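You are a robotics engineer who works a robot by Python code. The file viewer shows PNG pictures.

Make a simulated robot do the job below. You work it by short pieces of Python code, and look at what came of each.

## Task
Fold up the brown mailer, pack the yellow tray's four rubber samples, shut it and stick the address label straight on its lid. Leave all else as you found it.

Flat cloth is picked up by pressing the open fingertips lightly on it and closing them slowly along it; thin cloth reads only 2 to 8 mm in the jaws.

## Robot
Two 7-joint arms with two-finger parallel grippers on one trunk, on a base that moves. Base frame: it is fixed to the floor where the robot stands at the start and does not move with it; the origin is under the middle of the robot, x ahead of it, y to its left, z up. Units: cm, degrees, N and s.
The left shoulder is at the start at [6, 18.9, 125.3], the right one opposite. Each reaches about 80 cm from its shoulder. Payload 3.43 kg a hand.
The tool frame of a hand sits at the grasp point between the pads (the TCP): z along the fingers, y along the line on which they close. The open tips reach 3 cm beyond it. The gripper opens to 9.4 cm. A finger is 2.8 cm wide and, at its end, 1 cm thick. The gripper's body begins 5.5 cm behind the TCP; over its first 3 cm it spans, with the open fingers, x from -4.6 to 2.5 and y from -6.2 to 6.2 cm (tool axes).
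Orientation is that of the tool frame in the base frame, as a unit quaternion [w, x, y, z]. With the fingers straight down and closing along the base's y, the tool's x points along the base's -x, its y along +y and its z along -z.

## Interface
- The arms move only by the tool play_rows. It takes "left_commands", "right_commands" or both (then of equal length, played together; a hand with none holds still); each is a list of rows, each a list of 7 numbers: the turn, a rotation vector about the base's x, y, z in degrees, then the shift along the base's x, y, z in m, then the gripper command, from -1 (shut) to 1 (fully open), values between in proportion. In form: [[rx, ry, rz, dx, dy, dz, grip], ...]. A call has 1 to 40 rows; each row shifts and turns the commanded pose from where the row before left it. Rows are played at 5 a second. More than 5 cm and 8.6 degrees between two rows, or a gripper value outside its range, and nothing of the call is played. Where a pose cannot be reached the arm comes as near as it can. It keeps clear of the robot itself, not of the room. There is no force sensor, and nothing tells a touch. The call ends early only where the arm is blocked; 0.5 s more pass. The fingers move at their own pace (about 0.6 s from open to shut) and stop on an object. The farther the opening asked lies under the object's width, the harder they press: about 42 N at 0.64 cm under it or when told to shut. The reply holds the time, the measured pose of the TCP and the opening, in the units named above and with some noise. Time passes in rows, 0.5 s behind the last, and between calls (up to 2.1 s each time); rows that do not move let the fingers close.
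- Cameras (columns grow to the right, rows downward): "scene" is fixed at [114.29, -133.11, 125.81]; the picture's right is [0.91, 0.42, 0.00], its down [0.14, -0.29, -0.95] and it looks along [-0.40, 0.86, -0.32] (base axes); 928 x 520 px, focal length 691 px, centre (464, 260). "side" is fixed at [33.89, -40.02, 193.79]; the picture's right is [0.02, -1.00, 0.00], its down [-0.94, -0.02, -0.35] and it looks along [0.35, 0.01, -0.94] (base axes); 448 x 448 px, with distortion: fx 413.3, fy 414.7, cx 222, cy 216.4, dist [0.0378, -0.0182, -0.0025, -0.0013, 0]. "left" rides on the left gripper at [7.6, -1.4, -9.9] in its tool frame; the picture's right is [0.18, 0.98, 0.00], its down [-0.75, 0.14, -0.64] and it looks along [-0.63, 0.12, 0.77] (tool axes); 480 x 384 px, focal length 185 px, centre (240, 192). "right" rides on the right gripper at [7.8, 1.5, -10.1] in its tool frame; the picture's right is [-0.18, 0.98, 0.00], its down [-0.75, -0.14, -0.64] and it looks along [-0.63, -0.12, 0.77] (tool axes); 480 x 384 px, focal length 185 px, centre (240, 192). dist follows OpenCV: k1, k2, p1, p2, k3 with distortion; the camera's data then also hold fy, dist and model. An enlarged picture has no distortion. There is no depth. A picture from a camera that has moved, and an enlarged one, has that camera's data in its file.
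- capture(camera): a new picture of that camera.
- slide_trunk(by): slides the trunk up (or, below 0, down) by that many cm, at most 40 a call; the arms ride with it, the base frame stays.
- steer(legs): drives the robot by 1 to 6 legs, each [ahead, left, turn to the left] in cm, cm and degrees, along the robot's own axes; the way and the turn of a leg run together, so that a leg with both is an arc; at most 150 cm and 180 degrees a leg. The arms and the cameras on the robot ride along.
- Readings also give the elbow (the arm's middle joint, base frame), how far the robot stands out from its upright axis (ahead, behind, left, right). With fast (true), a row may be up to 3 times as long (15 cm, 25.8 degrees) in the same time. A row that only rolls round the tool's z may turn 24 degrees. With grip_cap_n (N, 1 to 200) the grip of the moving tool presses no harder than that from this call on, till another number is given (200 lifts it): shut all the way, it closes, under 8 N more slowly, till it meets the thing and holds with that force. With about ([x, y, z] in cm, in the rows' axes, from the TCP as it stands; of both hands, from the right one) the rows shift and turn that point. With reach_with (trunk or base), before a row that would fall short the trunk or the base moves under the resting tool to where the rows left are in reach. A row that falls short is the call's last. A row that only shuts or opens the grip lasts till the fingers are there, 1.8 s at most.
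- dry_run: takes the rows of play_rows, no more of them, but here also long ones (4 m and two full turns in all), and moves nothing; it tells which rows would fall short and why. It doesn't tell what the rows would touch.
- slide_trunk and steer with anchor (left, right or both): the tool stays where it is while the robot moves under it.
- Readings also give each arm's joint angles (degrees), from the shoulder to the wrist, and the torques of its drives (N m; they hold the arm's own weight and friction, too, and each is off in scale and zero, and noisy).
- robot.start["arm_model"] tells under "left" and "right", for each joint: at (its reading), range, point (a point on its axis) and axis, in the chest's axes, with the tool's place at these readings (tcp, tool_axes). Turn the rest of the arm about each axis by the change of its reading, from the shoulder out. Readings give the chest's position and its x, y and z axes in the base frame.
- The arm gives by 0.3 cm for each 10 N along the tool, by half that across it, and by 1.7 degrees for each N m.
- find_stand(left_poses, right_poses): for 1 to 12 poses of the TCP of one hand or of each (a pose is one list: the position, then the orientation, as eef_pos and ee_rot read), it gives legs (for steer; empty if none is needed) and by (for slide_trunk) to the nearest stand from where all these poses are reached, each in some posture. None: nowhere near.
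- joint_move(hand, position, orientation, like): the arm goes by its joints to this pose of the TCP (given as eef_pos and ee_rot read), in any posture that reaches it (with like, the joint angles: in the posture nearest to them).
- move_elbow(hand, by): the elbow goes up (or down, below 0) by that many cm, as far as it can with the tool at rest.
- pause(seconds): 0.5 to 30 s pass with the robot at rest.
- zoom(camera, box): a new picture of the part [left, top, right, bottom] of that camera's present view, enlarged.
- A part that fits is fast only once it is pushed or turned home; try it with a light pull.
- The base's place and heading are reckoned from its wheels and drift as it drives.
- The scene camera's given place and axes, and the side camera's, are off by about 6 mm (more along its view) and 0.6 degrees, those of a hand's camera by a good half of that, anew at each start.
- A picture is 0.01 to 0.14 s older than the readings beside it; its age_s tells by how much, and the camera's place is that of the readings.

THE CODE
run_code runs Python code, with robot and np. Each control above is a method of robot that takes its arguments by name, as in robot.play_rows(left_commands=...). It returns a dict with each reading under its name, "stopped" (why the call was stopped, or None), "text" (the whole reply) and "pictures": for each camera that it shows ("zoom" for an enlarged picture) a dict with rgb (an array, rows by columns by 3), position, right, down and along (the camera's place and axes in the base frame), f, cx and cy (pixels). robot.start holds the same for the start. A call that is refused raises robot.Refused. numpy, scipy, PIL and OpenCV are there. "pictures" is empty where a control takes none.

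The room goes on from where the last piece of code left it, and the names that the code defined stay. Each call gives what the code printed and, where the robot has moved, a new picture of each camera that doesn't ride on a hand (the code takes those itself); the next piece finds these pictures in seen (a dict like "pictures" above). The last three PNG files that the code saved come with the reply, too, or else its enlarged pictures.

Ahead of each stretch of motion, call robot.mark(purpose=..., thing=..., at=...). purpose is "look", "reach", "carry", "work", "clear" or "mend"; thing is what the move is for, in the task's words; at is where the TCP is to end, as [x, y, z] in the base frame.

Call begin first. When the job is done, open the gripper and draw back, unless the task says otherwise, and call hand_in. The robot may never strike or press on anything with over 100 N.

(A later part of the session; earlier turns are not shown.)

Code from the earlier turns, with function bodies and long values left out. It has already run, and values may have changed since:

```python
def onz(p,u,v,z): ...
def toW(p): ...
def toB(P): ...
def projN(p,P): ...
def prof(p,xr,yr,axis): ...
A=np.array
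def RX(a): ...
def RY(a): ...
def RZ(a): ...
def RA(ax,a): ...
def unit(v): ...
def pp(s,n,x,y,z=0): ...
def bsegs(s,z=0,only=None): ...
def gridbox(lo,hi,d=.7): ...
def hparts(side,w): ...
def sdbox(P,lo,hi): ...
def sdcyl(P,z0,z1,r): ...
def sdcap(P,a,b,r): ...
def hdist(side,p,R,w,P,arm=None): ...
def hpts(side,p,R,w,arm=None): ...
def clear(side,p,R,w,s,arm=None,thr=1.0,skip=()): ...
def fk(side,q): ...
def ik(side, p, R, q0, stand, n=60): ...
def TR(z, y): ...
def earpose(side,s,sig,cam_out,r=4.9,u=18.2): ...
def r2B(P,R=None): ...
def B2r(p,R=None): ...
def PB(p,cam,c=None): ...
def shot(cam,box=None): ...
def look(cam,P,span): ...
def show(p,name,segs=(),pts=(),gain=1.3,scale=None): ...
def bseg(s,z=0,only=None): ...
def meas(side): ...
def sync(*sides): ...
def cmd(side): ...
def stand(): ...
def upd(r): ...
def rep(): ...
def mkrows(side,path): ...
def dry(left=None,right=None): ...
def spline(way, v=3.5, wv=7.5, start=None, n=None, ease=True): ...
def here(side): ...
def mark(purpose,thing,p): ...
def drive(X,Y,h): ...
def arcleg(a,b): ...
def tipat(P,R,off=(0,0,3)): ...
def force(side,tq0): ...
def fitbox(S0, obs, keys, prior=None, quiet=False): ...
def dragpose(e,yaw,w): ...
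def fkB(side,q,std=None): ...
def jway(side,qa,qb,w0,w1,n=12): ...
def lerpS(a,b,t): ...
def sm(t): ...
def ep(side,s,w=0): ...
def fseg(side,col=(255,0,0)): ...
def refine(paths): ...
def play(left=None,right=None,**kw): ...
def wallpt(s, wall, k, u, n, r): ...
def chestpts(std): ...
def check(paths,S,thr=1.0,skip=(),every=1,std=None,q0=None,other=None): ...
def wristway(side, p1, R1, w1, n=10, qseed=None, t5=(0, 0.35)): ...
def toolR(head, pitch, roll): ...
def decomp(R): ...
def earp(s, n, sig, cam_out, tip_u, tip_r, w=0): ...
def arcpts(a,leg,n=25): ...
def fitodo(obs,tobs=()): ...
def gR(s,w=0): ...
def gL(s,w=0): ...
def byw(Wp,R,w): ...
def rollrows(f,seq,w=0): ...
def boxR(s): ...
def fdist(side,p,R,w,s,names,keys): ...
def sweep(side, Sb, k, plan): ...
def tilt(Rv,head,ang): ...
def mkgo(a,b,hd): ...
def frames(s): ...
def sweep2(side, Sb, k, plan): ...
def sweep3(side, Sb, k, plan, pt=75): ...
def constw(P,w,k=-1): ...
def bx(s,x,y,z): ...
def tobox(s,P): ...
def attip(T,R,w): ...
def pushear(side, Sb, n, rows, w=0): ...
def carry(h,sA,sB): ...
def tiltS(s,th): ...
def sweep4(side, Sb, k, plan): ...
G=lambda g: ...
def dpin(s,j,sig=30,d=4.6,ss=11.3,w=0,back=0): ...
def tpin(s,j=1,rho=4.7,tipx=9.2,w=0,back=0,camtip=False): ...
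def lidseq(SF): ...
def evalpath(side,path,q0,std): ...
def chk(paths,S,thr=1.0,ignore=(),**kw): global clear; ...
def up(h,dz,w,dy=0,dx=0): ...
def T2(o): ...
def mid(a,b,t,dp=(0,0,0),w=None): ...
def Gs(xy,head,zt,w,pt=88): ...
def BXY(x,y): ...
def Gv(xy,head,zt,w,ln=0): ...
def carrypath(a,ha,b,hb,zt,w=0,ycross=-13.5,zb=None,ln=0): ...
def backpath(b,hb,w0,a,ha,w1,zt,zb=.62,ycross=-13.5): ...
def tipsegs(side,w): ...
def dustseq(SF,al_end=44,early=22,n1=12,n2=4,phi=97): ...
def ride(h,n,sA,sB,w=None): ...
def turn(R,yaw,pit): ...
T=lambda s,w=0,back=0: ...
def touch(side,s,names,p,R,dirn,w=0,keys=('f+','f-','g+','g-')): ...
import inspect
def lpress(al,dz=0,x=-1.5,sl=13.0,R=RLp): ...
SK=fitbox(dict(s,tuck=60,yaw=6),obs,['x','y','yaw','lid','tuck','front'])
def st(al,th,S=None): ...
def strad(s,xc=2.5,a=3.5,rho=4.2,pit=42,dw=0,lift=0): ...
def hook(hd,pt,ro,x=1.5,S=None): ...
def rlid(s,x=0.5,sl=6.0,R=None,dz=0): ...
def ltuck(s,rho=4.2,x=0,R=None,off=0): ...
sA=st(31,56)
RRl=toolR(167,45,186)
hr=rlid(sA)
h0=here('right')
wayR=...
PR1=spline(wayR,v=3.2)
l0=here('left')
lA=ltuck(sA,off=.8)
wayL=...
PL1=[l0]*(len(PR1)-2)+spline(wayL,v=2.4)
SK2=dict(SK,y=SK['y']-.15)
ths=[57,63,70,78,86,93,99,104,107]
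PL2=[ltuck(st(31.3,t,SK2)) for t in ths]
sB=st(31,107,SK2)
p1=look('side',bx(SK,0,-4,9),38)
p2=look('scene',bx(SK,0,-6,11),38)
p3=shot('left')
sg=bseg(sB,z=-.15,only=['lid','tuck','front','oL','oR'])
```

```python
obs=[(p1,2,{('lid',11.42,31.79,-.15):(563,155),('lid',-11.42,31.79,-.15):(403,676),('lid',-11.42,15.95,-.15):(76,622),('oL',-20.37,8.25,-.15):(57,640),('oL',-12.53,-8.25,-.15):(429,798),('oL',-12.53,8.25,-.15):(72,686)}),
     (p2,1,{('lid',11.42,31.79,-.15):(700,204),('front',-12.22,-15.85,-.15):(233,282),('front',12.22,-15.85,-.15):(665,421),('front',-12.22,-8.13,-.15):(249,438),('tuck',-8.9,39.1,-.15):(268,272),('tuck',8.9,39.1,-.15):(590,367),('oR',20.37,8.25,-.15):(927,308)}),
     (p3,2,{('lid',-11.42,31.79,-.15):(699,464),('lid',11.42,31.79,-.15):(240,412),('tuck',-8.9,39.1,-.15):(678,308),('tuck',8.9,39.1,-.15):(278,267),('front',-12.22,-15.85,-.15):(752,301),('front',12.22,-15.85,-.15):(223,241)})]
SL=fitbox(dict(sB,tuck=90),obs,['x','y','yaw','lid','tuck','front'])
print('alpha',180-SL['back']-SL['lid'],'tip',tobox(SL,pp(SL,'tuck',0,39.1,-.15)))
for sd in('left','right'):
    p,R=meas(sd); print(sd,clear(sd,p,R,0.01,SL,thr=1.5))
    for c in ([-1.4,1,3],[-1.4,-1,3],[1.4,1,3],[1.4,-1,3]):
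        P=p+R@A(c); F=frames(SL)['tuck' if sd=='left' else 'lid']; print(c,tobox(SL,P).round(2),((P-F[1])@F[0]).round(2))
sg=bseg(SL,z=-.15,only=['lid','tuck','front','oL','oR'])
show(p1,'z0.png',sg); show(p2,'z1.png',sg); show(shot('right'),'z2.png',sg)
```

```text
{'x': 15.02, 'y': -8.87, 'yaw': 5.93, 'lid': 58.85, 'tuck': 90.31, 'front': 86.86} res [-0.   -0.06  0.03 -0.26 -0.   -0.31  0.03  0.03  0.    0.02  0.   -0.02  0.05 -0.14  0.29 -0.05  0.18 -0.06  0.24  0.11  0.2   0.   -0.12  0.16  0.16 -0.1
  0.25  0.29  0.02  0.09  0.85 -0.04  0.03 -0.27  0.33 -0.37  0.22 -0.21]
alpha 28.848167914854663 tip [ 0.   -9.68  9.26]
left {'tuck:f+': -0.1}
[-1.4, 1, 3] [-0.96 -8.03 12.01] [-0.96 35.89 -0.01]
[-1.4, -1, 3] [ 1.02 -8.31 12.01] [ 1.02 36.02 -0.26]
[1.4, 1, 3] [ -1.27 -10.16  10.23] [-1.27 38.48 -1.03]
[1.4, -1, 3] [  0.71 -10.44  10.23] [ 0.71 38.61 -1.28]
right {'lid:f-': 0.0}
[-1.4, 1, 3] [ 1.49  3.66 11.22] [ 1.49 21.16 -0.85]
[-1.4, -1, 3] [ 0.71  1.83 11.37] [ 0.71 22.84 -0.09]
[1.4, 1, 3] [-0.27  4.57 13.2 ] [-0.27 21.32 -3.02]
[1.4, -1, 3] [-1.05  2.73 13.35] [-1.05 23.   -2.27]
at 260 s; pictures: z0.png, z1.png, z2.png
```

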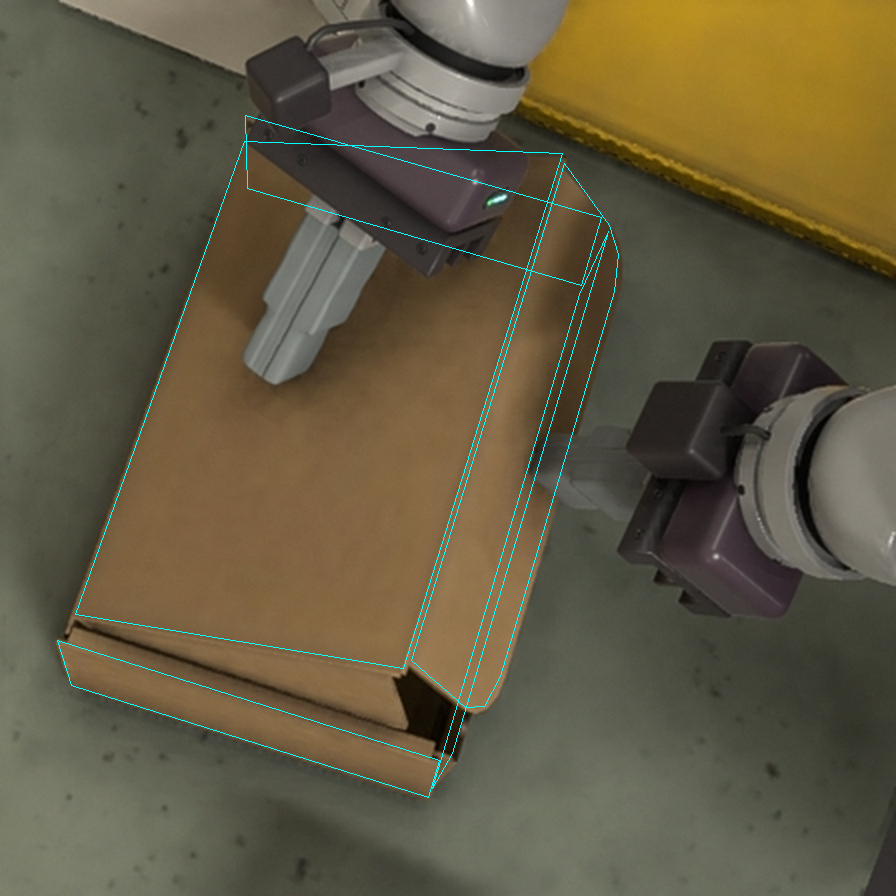

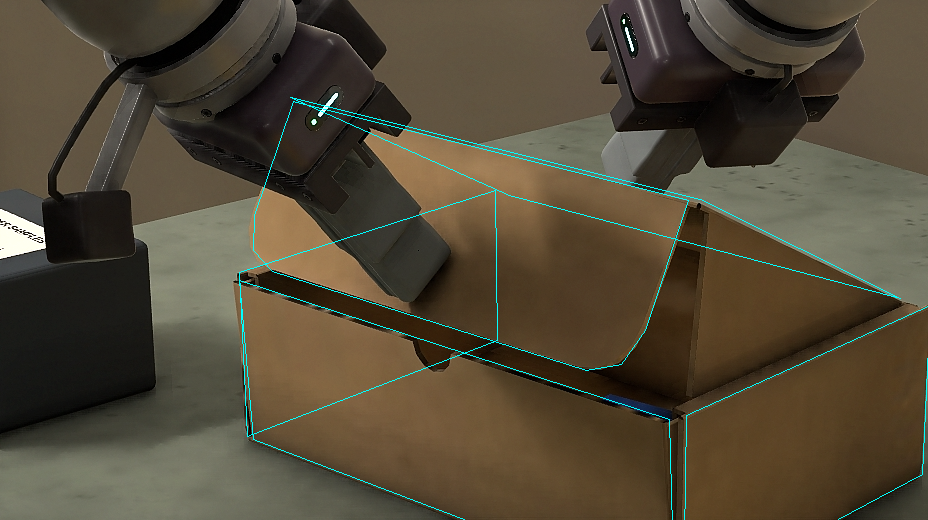

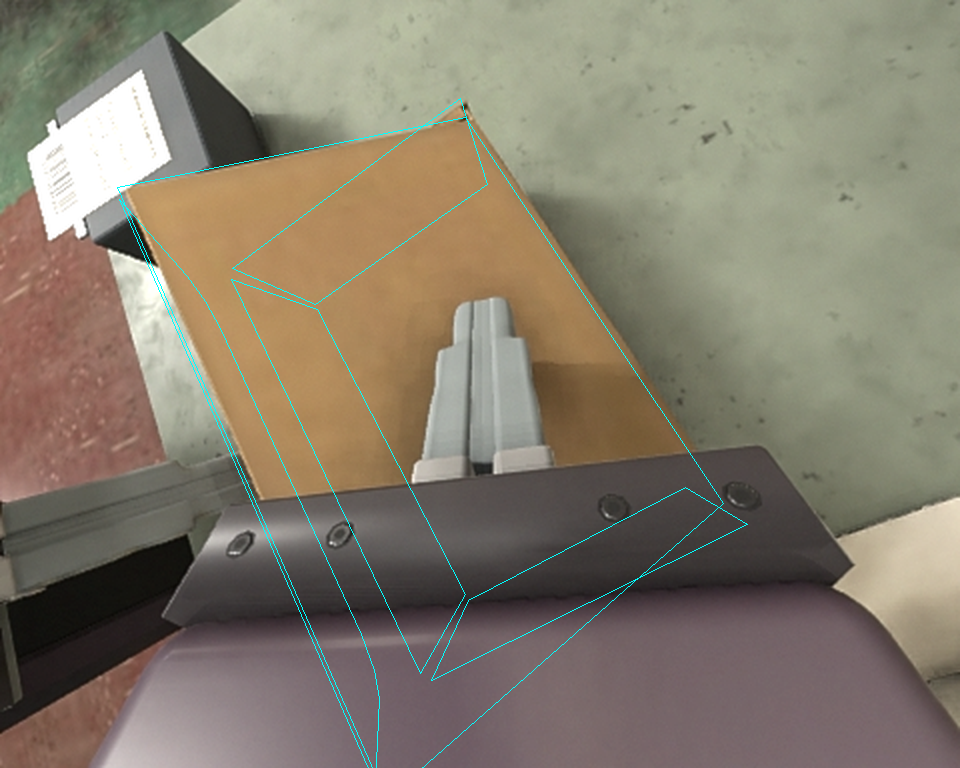

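```python
l0=here('left'); d0=l0[0]-ltuck(st(28.85,90.3,SL))[0]; print(d0)
seq=[(29.5,92),(30.0,95),(30.3,98),(30.6,101),(30.8,104),(31,106.5),(31,108.5)]
PL3=[ltuck(st(a,t,SL)) for a,t in seq]; PL3=[(h[0]+d0*A([1,.5,1]),h[1],0) for h in PL3]
for h in PL3: print((h[0]-l0[0]).round(2))
r0=here('right'); PR3=[(r0[0]+A([0,-.04,-.06]),r0[1],0)]
mark('work','tuck of the lid',PL3[-1][0])
r=play(left=PL3,right=PR3); rep()
sB=st(28.5,107,SL)
p1=look('side',bx(SK,0,-4,9),38); p2=look('scene',bx(SK,0,-6,11),38); p3=shot('left')
sg=bseg(sB,z=-.15,only=['lid','tuck','front','oL','oR'])
show(p1,'z0.png'); show(p2,'z1.png',sg+tipsegs('left',0)+tipsegs('right',0)); show(p3,'z2.png')
```

```text
[-0.07  0.12  0.15]
[-0.02  0.09  0.12]
[-0.04  0.32  0.15]
[-0.06  0.53  0.13]
[-0.08  0.75  0.12]
[-0.11  0.97  0.09]
[-0.13  1.15  0.08]
[-0.14  1.29  0.04]
left tcp [ 15.47 -18.78  13.48] err [-0.09 -0.06 -0.15] rot err [-0.4 -0.1 -0.3] w 0.0 q [-42.  35.  23. 117.  44. -36.  -5.] tq [  0.19 -13.14  -7.35  -3.61   0.4   -2.25  -0.03]
right tcp [16.85 -6.09 14.49] err [0.12 0.19 0.34] rot err [0.2 0.5 0.1] w 0.01 q [  -2.   29.   74.   29. -120.  -53. -110.] tq [-0.12 -9.47 -5.59 -1.55 -0.67 -0.72  0.  ]
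t 261.7 stand [ 13.47 -60.13  90.04  37.7 ]
at 262 s; pictures: scene, side, z0.png, z1.png, z2.png
```

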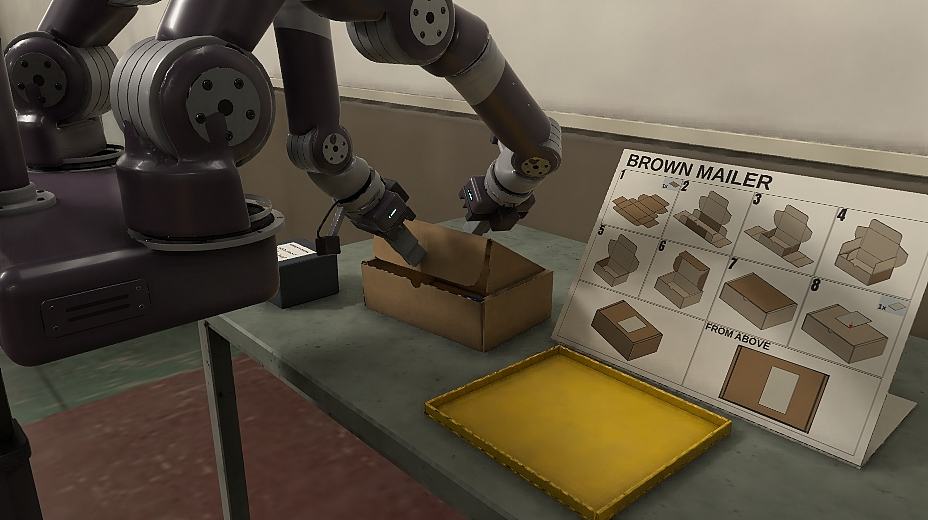

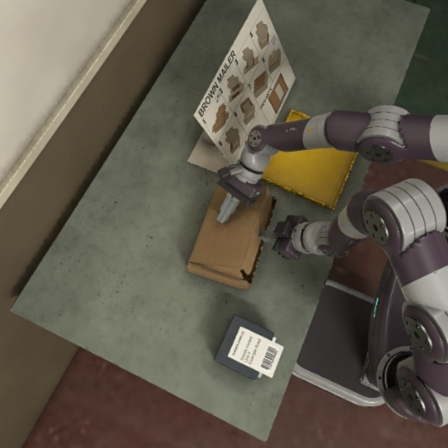

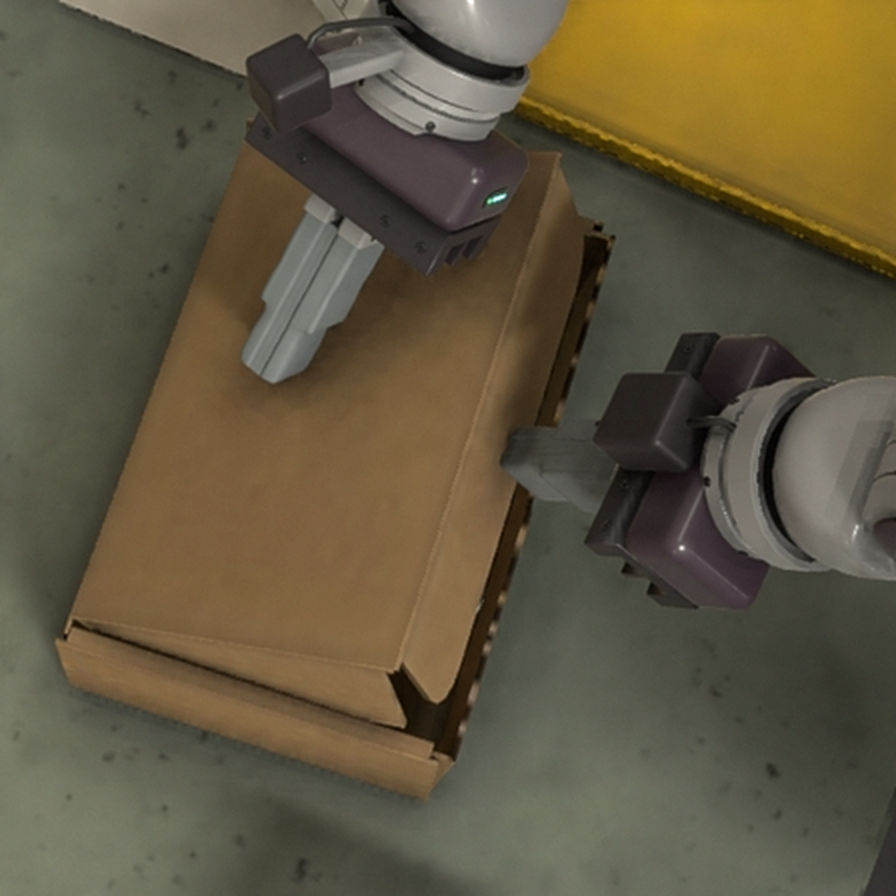

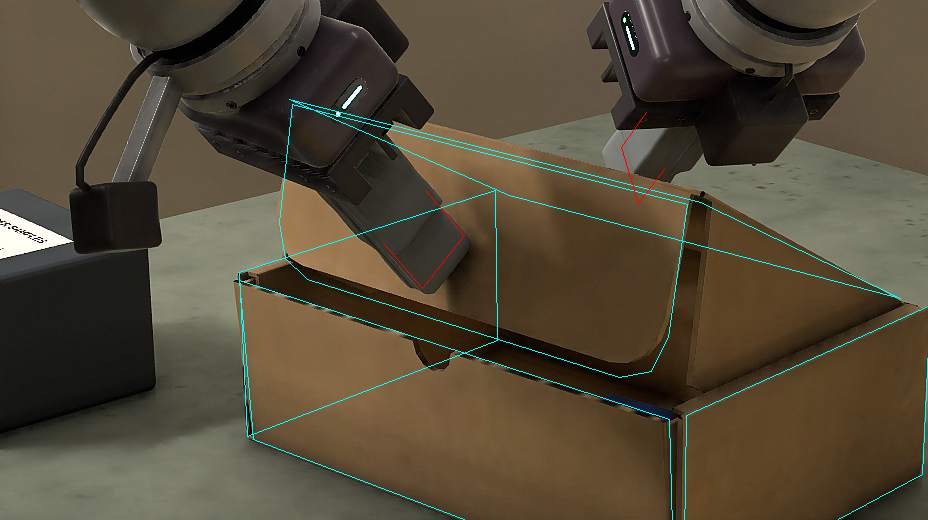

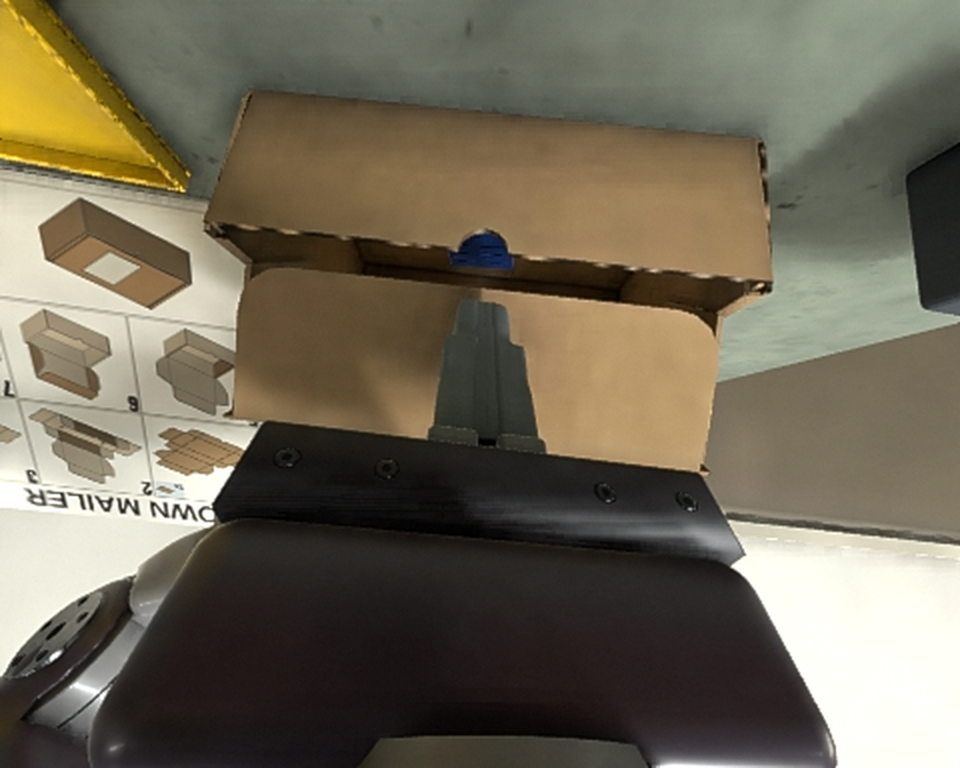

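```python
l0=here('left'); r0=here('right')
seq=[(28.8,108.5),(27,108.3),(25,108),(23,107.5),(21,107),(19.8,106.5),(19.2,106)]
bl=ltuck(st(30,108.5,SL))[0]; br=rlid(st(30,108.5,SL),sl=6.9)[0]
PL4=[(l0[0]+ltuck(st(a,t,SL))[0]-bl,l0[1],0) for a,t in seq]
PR4=[(r0[0]+rlid(st(a,t,SL),sl=6.9)[0]-br,r0[1],0) for a,t in seq]
print(PL4[-1][0],PR4[-1][0])
chk({'left':PL4,'right':PR4},[st(a,t,SL) for a,t in seq],.6,ignore=('lid','tuck'))
mark('work','lid of the mailer',PR4[-1][0])
r=play(left=PL4,right=PR4); rep()
sB=st(19.2,106,SL)
p1=look('side',bx(SK,0,-4,9),38); p2=look('scene',bx(SK,0,-6,9),38); p3=shot('left')
sg=bseg(sB,z=-.15,only=['lid','tuck','front','oL','oR'])
show(p1,'z0.png'); show(p2,'z1.png',sg+tipsegs('left',0)+tipsegs('right',0)); show(p3,'z2.png')
```

```text
[ 15.63 -19.36  10.8 ] [16.8  -6.84 12.99]
4 [('left', {'front:f+': 0.6})]
5 [('left', {'front:f+': 0.4})]
6 [('left', {'front:f+': 0.3})]
n 7 end q {'left': [-44.0, 36.0, 32.0, 109.0, 44.0, -38.0, -3.0], 'right': [-2.0, 33.0, 63.0, 44.0, -115.0, -49.0, -119.0]}
left tcp [ 15.51 -19.51  10.53] err [-0.12 -0.15 -0.27] rot err [-0.5  0.  -0.2] w 0.0 q [-43.  40.  26. 114.  42. -39.  -1.] tq [ -0.82 -13.85  -8.17  -4.01   0.02  -2.05  -0.26]
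right tcp [16.96 -6.66 13.37] err [0.17 0.19 0.38] rot err [0.1 0.4 0.3] w 0.01 q [  -2.   30.   75.   29. -119.  -52. -112.] tq [-1.26 -9.45 -5.14 -1.28 -0.41 -0.75  0.03]
t 263.5 stand [ 13.46 -60.14  90.05  37.7 ]
at 264 s; pictures: scene, side, z0.png, z1.png, z2.png
```

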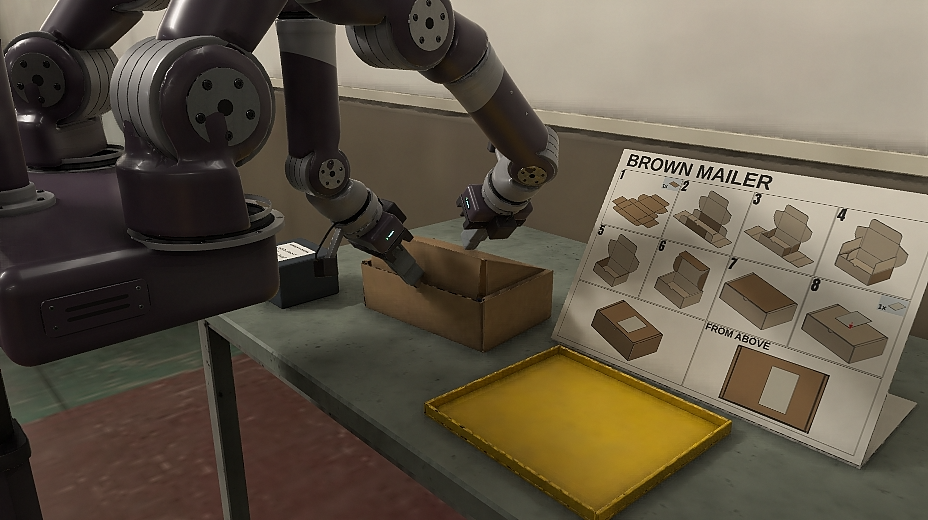

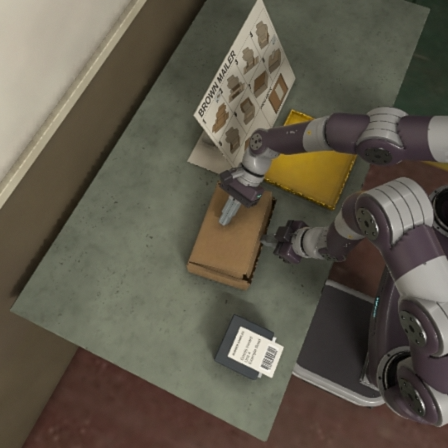

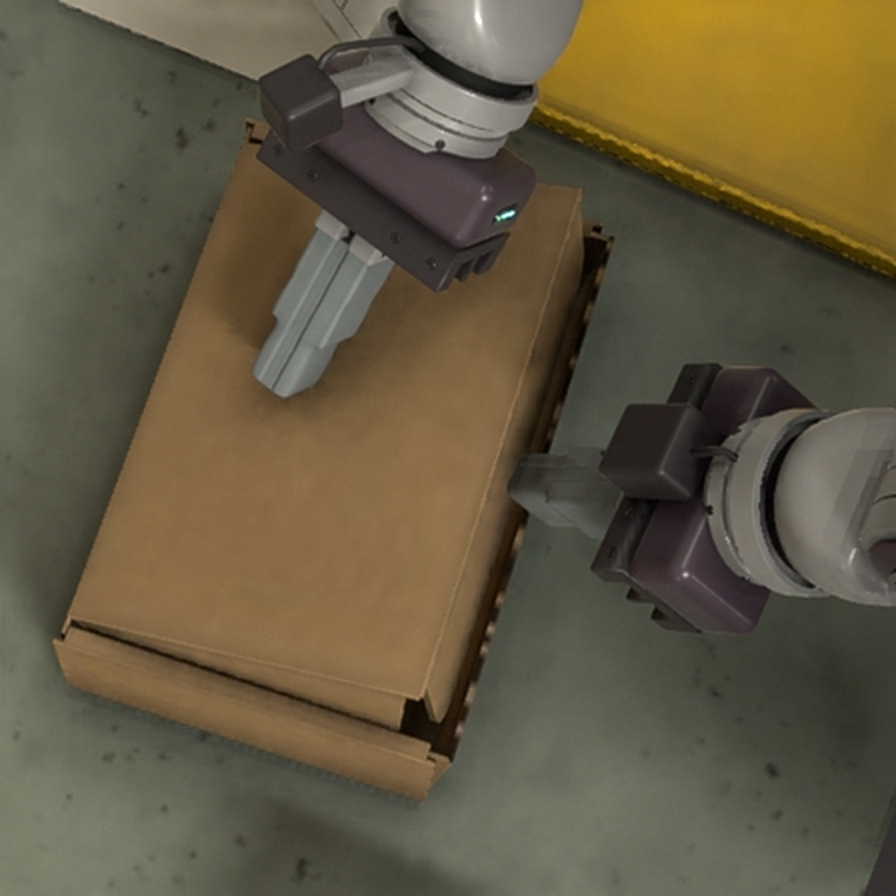

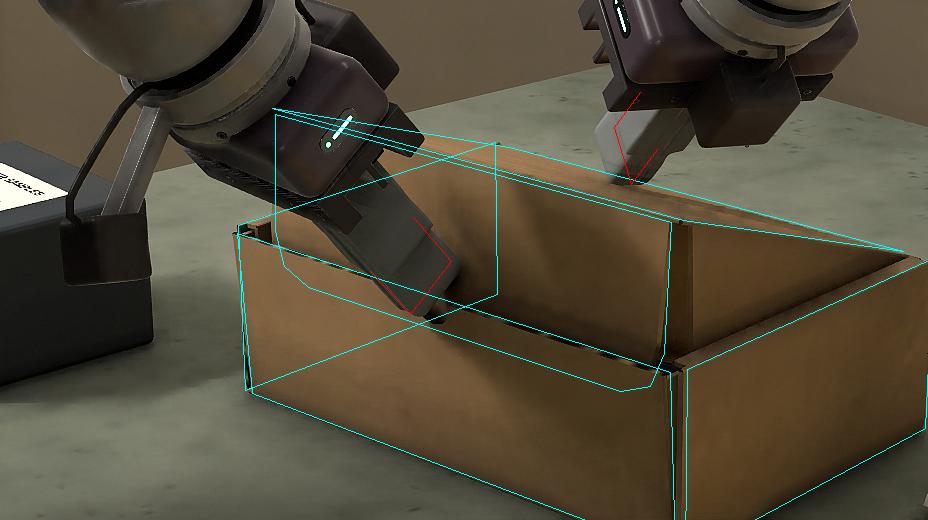

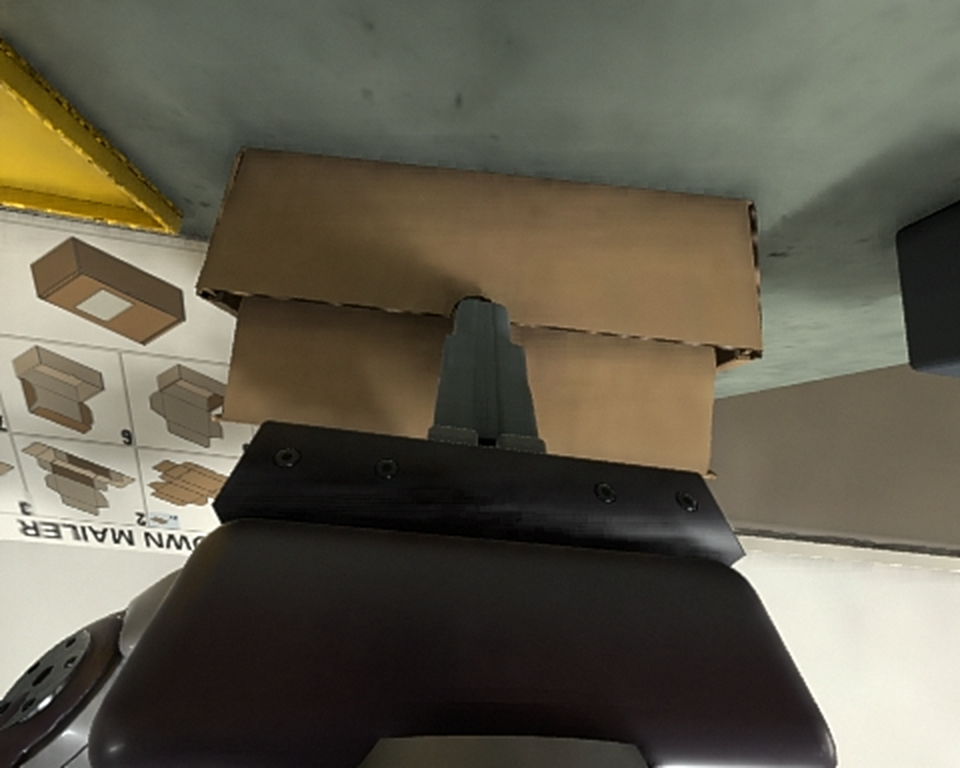

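```python
l0=here('left'); r0=here('right'); fw=RZ(SL['yaw'])@A([0,-1.,0])
PL5=[(l0[0]+fw*.5+A([0,0,.25]),l0[1],0),(l0[0]+fw*1.2+A([0,0,.7]),l0[1],0),(l0[0]+fw*2.4+A([0,0,1.8]),l0[1],0),(l0[0]+fw*3.2+A([-1,0,3.2]),l0[1],0),(l0[0]+fw*3.5+A([-1.8,0,4.0]),l0[1],0)]
als=[17,16.5,15,12.5,10,7.5,5,3,1.2,-.3,-1.5,-2.3]
PR5=[rlid(st(a,95,SL),sl=6.9,x=.55) for a in als]; print(r0[0],PR5[0][0],PR5[-1][0])
PR5+= [PR5[-1]]*3
mark('work','lid of the mailer',PR5[-1][0])
r=play(left=PL5,right=PR5); rep()
sB=st(0,92,SL)
p1=look('side',bx(SK,0,0,8),38); p2=look('scene',bx(SK,0,-3,6),38); p3=shot('left')
sg=bseg(sB,z=-.15,only=['lid','front','oL','oR'])
show(p1,'z0.png'); show(p2,'z1.png'); show(p3,'z2.png')
```

```text
[16.8  -6.84 12.99] [16.87 -6.72 13.16] [16.32 -8.97 11.02]
left tcp [ 14.09 -22.8   14.53] err [-0.1   0.04 -0.27] rot err [-0.1 -0.1 -0.3] w 0.0 q [-46.  30.  27. 124.  44. -40.   0.] tq [ -0.76 -11.37  -5.93  -2.11   0.28  -1.04  -0.12]
right tcp [16.35 -8.8  11.51] err [0.04 0.17 0.49] rot err [0.4 0.5 0.4] w 0.01 q [  -2.   28.   80.   30. -116.  -50. -116.] tq [ 0.06 -7.86 -4.92 -1.5  -0.56  0.32  0.01]
t 266.6 stand [ 13.46 -60.19  90.04  37.7 ]
at 267 s; pictures: scene, side, z0.png, z1.png, z2.png
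```

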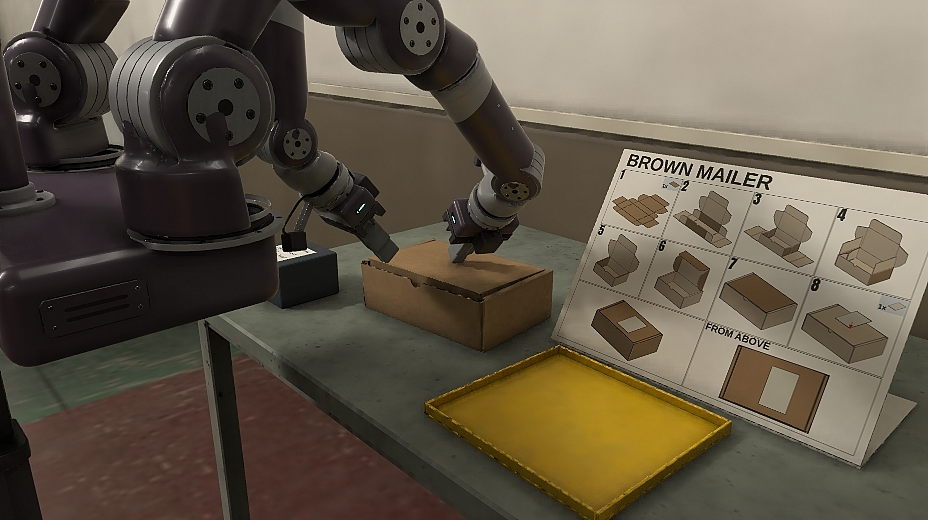

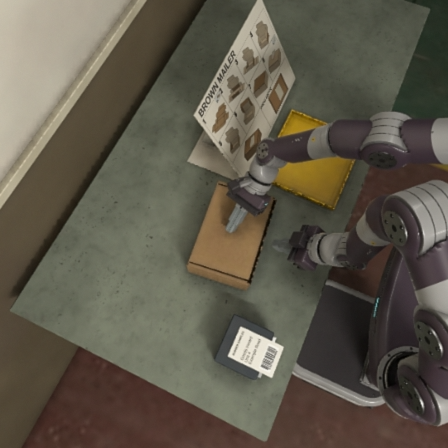

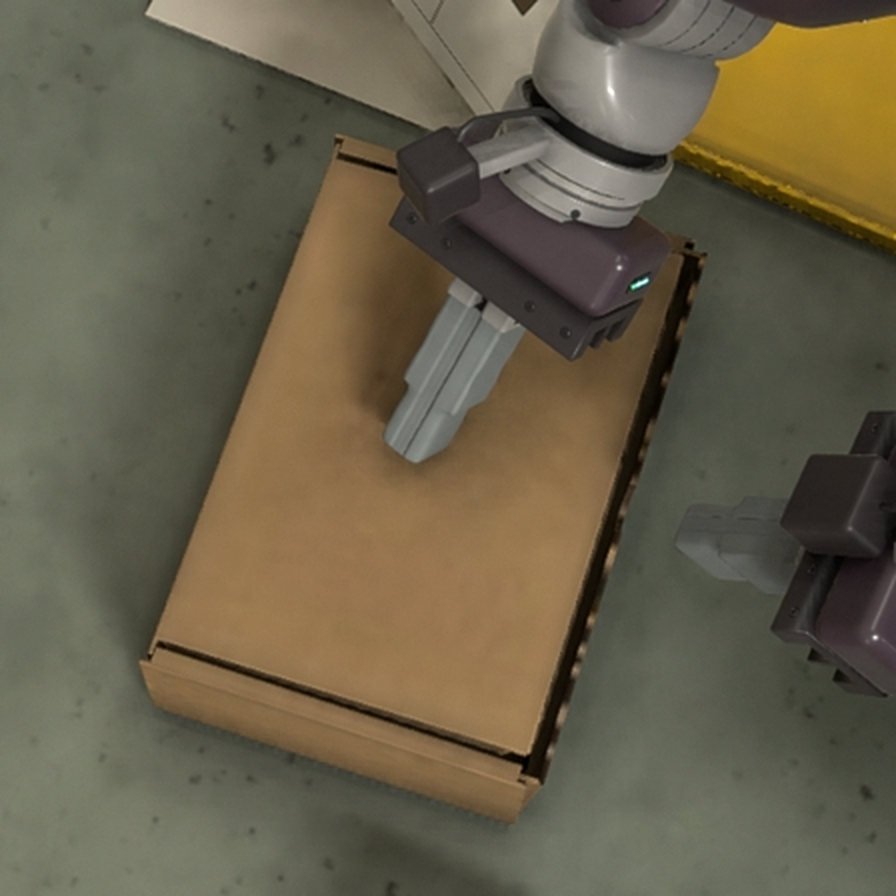

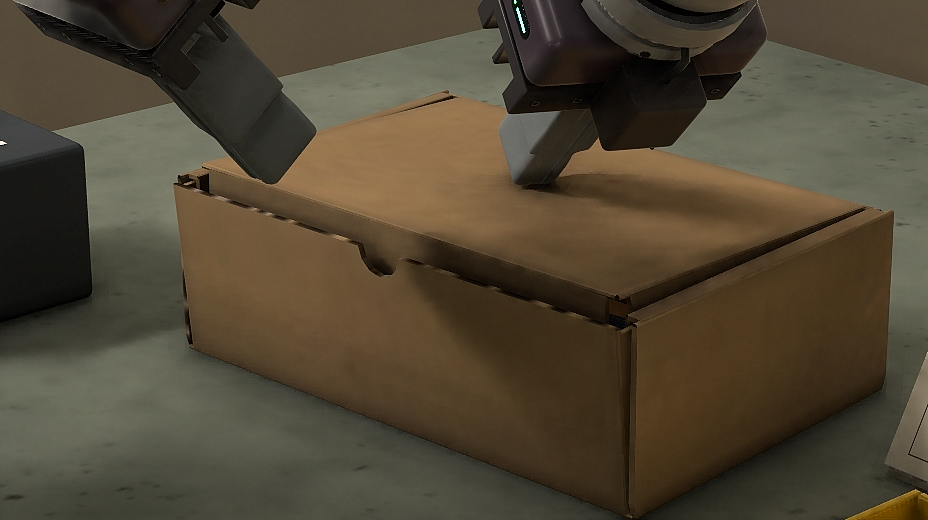

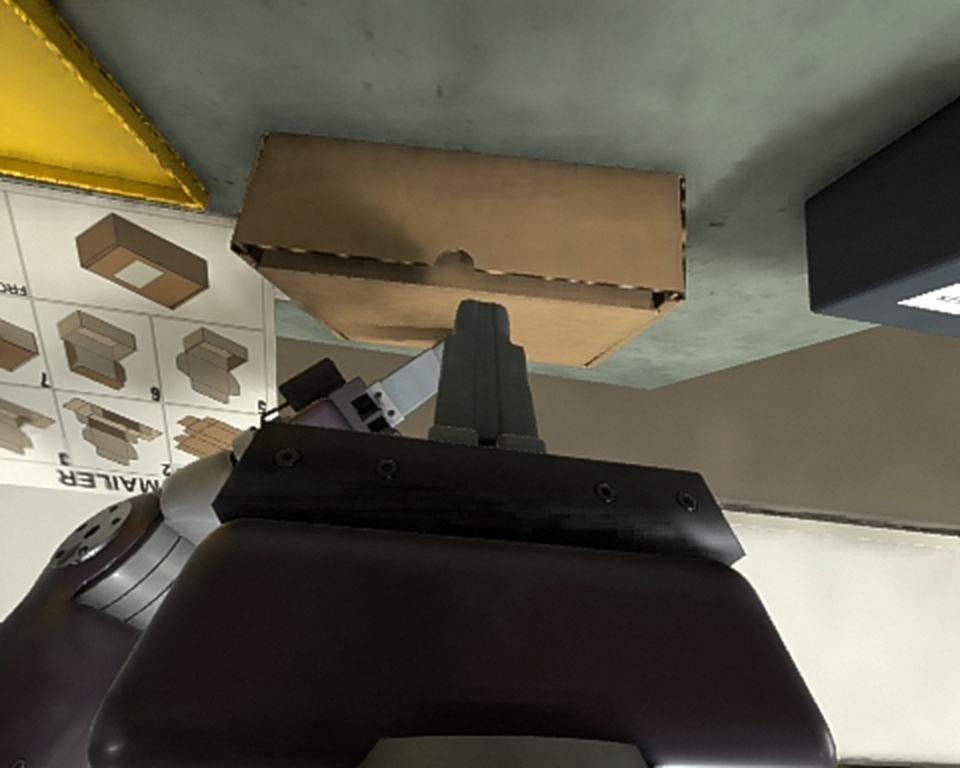

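```python
obs=[(p1,2,{('lid',-11.42,31.79,-.15):(528,757),('lid',-11.42,15.95,-.15):(160,642),('lid',11.42,15.95,-.15):(339,157),('oL',-20.37,8.25,-.15):(139,661),('oL',-12.53,-8.25,-.15):(513,823),('oL',-12.53,8.25,-.15):(156,708),('oR',20.37,8.25,-.15):(335,134),('front',12.22,-15.85,-.15):(707,254),('front',-12.22,-15.85,-.15):(543,784)}),
     (p2,1,{('lid',11.42,31.79,-.15):(620,296),('lid',-11.42,31.79,-.15):(202,165),('front',-12.22,-15.85,-.15):(174,185),('front',12.22,-15.85,-.15):(622,331),('front',-12.22,-8.13,-.15):(191,349),('oR',20.37,8.25,-.15):(894,211),('oR',20.37,-8.25,-.15):(636,323),('oR',12.53,8.25,-.15):(884,388),('lid',11.42,15.95,-.15):(864,207)})]
SM=fitbox(sB,obs,['x','y','yaw','lid','front','back','z'])
print('alpha',180-SM['back']-SM['lid'],tobox(SM,pp(SM,'lid',0,31.79,-.15)),tobox(SM,pp(SM,'front',0,-15.85,.15)))
pq=look('side',bx(SK,0,-4,9),38)
for z in (0.3,1.8): print(z,tobox(SL,onz(pq,240,302.5,z)), tobox(SL,onz(pq,244,303,z)))
for k in ('SC','SS','DS','BXY','UL','UR','Gs'):
    v=globals()[k]; print(k,str(v)[:400])
show(look('scene',bx(SM,11,-8,8),10),'z0.png'); show(look('side',bx(SM,-11,-8,8),10),'z1.png',gain=2); show(look('side',bx(SM,0,-8.3,8),22),'z2.png',gain=3)
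```

```text
{'x': 14.88, 'y': -8.83, 'yaw': 5.44, 'lid': 85.49, 'front': 85.29, 'back': 92.39, 'z': -0.06} res [ 0.05 -0.21  0.01 -0.23 -0.14  0.11  0.04  0.05  0.06  0.07 -0.06 -0.02  0.02 -0.02 -0.07  0.03  0.02 -0.08 -0.18  0.02  0.03  0.01  0.04  0.02 -0.22 -0.01
  0.13 -0.   -0.04  0.03  0.05  0.06  0.03 -0.04 -0.1  -0.1 ]
alpha 2.1213291610416434 [ 0.   -8.02  8.7 ] [ 0.   -8.62  7.86]
0.3 [-3.68 -7.95  0.3 ] [-3.62 -8.31  0.3 ]
1.8 [-4.11 -7.96  1.8 ] [-4.05 -8.31  1.8 ]
SC {'front': 86, 'back': 88.5, 'eFL': 90, 'eBL': 90, 'eFR': 90, 'eBR': 90, 'oL': 90, 'sL': 90, 'iL': 90, 'oR': 90, 'sR': 90, 'iR': 90, 'z': 0, 'x': -13.6, 'y': -5.3, 'yaw': 0.1}
SS [{'front': 87.1267563420157, 'back': 92.3037878753277, 'eFL': 90, 'eBL': 90, 'eFR': 90, 'eBR': 90, 'oL': 90, 'sL': 90, 'iL': 90, 'oR': 90, 'sR': 90, 'iR': 90, 'z': 0, 'x': 13.758044044811115, 'y': np.float64(-9.568115779883936), 'yaw': -0.8416961601082352, 'lid': np.float64(42.22124878916684), 'dL': 88.5, 'dR': 88.5, 'tuck': np.float64(56.0)}, {'front': 87.1267563420157, 'back': 92.3037878753277, 
DS [{'front': 87.73164952769672, 'back': 88.2648473554925, 'eFL': 90, 'eBL': 90, 'eFR': 90, 'eBR': 90, 'oL': 90, 'sL': 90, 'iL': 90, 'oR': 90, 'sR': 90, 'iR': 90, 'z': 0, 'x': 13.443806314188796, 'y': -9.742815537499382, 'yaw': -0.6239015770550013, 'lid': np.float64(0.26042230013959244), 'dL': np.float64(6.928571428571429), 'dR': np.float64(6.928571428571429)}, {'front': 87.73164952769672, 'back': 88
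BXY <function BXY at 0x7f4f05daede0>
UL [(array([  1.43, -11.78,   3.75]), array([[-0.  , -1.  ,  0.  ],
       [-0.94,  0.  ,  0.34],
       [-0.34,  0.  , -0.94]]), 3.4), (array([  1.43, -11.78,   5.15]), array([[-0.  , -1.  ,  0.  ],
       [-0.94,  0.  ,  0.34],
       [-0.34,  0.  , -0.94]]), 3.6), (array([  1.43, -11.48,   8.15]), array([[-0.  , -1.  ,  0.  ],
       [-0.94,  0.  ,  0.34],
       [-0.34,  0.  , -0.94]]), 3.6), (ar
UR [(array([ 25.7 , -11.61,   3.75]), array([[-0.  , -1.  ,  0.  ],
       [-0.94,  0.  ,  0.34],
       [-0.34,  0.  , -0.94]]), 3.4), (array([ 25.7 , -11.61,   5.15]), array([[-0.  , -1.  ,  0.  ],
       [-0.94,  0.  ,  0.34],
       [-0.34,  0.  , -0.94]]), 3.6), (array([ 25.7 , -11.31,   8.15]), array([[-0.  , -1.  ,  0.  ],
       [-0.94,  0.  ,  0.34],
       [-0.34,  0.  , -0.94]]), 3.6), (ar
Gs <function Gs at 0x7f4f05dac2c0>
at 267 s; pictures: z0.png, z1.png, z2.png
```

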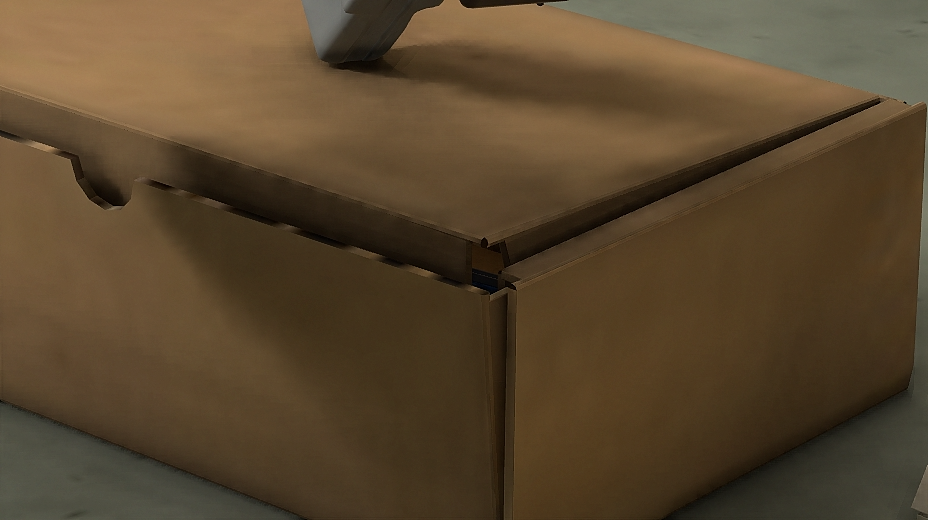

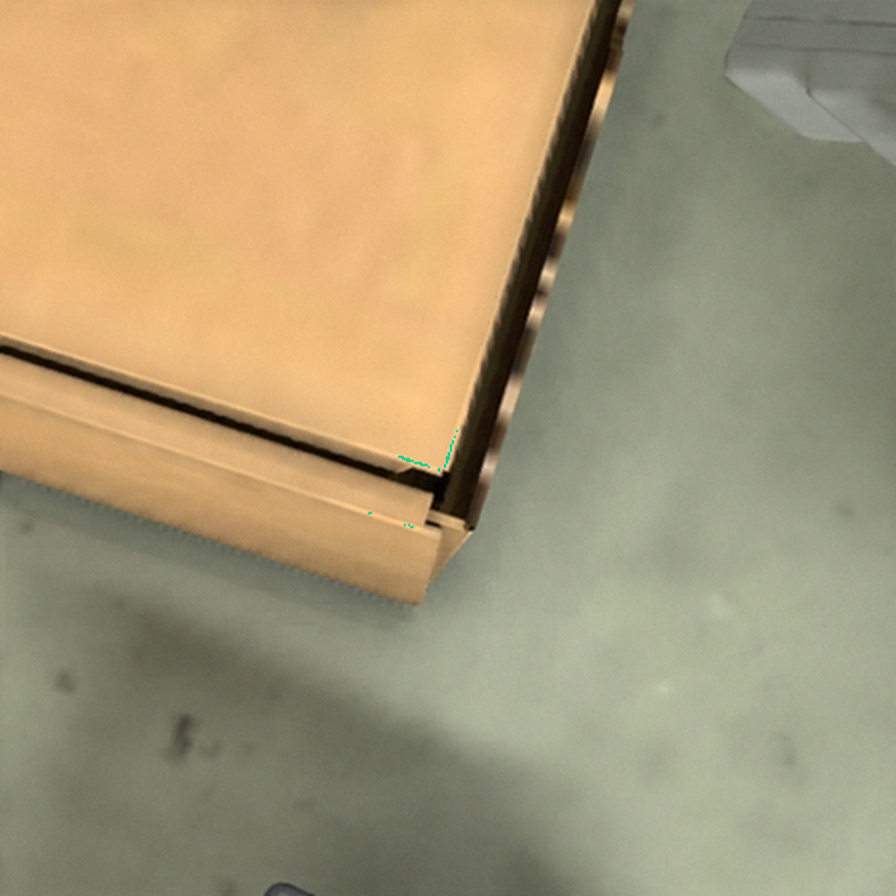

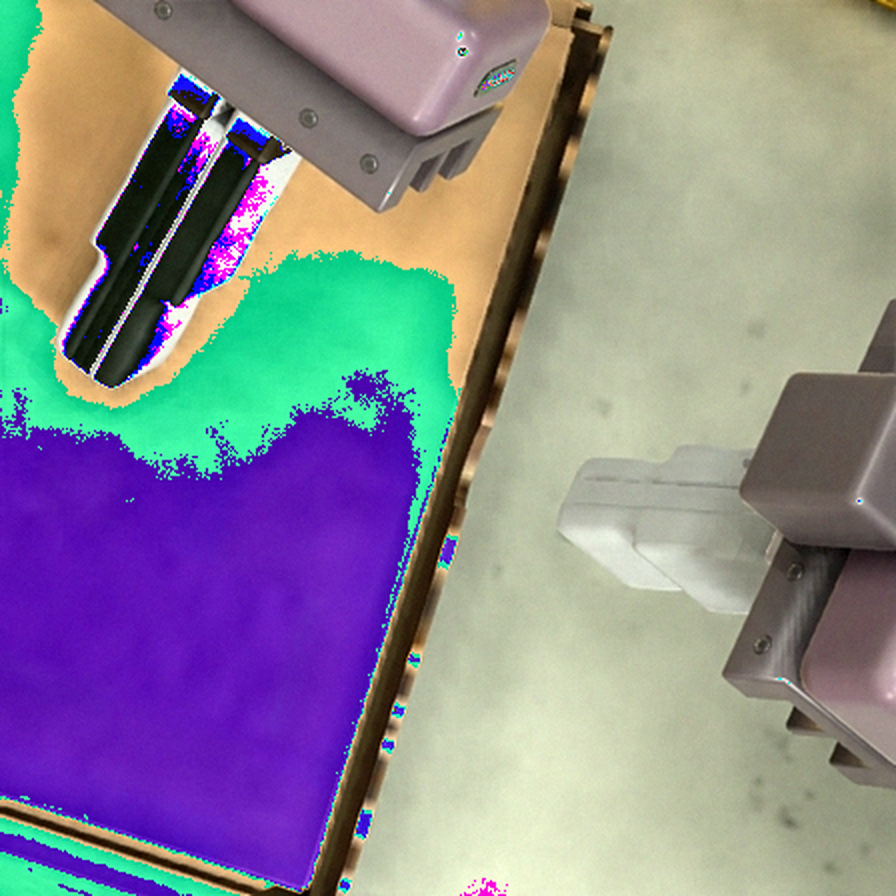

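```python
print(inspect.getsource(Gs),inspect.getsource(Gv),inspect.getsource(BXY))
pics={}
def scan(n,v,d=0):
    if isinstance(v,dict):
        if 'rgb' in v: pics[n]=v
        elif d<2:
            for k,x in v.items(): scan(f'{n}[{k!r}]',x,d+1)
    elif isinstance(v,(list,tuple)) and d<3 and len(v)<12:
        for k,x in enumerate(v): scan(f'{n}[{k}]',x,d+1)
for n,v in list(globals().items()):
    if n!='pics': scan(n,v)
for n,v in pics.items(): print(n,np.asarray(v['rgb']).shape,A(v['position']).round(),round(v['f']))
for k in ('PG','PGc','PW','PB2','PR2','PRd','SG','SG2'):
    v=globals()[k]
    try: print(k,len(v),[ (h[0].round(1).tolist(),round(h[2],1)) for h in v][::3])
    except Exception as e: print(k,str(v)[:500])
```

```text
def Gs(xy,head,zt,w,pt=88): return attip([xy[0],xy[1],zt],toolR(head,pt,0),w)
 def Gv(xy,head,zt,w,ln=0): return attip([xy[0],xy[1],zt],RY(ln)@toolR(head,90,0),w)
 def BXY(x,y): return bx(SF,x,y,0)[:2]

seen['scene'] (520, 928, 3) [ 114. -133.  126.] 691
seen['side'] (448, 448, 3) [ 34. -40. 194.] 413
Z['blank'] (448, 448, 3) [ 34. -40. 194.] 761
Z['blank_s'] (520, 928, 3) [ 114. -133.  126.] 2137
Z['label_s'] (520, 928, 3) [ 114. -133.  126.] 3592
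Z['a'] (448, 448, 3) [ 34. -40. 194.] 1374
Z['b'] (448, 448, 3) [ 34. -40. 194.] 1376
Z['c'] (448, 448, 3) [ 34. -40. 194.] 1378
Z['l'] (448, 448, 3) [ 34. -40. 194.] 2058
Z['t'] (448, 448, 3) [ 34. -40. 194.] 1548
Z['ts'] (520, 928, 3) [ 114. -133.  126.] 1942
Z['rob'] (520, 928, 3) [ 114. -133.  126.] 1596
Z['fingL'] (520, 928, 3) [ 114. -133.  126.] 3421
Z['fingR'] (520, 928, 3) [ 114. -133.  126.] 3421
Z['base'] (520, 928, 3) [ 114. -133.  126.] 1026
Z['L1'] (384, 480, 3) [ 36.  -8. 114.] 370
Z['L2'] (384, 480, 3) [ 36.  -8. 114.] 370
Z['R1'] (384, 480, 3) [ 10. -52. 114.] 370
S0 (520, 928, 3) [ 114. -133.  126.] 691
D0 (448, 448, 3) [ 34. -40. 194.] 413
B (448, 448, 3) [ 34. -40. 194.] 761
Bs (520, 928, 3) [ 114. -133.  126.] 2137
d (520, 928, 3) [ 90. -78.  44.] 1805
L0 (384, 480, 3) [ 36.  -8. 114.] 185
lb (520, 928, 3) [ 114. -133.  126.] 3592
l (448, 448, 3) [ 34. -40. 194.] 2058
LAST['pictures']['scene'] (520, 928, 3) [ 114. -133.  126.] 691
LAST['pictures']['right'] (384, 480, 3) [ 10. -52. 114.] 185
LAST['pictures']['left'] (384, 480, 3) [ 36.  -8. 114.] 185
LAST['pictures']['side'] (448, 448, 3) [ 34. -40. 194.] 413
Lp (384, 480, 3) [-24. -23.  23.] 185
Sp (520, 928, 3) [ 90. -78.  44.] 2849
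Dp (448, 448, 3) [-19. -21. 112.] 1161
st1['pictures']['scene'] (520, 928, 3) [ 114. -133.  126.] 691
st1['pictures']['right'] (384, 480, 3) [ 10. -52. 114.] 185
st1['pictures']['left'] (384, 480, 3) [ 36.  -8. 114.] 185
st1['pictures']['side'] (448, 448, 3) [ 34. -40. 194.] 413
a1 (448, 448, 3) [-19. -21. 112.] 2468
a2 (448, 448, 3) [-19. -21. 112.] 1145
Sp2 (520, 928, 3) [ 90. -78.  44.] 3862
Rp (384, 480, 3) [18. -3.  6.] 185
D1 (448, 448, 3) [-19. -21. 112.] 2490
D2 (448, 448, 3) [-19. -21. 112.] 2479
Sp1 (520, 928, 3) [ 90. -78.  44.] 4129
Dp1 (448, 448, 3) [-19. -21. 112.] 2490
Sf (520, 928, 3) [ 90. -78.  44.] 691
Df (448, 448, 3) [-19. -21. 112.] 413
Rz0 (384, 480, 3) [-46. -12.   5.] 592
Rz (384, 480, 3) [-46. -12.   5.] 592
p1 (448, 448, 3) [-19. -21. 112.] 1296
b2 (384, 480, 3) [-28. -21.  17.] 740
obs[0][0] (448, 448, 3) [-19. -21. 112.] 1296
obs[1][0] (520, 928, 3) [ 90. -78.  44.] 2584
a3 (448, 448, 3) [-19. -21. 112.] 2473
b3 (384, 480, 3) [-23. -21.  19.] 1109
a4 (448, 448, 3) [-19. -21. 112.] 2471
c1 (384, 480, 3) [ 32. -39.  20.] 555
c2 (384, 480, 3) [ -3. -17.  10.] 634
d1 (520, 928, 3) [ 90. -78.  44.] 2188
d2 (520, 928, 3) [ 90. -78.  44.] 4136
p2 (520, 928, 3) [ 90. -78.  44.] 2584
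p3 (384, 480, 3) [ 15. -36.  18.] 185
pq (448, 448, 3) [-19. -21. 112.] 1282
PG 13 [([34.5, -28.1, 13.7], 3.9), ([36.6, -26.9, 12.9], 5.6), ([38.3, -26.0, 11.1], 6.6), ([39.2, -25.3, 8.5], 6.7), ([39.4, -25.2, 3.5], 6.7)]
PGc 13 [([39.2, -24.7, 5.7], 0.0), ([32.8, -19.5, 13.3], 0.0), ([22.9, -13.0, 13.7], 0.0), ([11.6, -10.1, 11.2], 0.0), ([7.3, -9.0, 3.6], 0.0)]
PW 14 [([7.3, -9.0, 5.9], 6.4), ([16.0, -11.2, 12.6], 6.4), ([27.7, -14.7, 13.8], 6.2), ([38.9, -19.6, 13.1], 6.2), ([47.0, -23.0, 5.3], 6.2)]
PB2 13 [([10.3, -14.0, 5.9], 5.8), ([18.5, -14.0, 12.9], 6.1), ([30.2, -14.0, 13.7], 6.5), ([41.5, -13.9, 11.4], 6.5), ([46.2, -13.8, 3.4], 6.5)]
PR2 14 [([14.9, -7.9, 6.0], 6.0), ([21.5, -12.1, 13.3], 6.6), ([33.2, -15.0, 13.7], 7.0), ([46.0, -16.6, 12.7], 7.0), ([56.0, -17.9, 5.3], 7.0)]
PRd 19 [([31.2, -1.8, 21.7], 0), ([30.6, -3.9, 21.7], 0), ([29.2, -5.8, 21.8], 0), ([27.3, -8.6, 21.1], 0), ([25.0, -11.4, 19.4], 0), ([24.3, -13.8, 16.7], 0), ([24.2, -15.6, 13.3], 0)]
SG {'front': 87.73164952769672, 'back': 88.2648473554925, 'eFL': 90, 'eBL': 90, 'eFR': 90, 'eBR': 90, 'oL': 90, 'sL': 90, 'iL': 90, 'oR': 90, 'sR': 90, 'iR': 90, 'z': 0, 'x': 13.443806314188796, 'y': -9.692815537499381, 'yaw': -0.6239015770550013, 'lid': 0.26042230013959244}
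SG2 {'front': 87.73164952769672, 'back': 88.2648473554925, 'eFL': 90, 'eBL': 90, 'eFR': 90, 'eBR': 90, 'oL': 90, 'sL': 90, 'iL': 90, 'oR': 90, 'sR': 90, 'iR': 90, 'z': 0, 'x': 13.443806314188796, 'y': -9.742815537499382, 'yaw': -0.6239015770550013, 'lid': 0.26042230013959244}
at 267 s; pictures: none, as the robot has not moved
```

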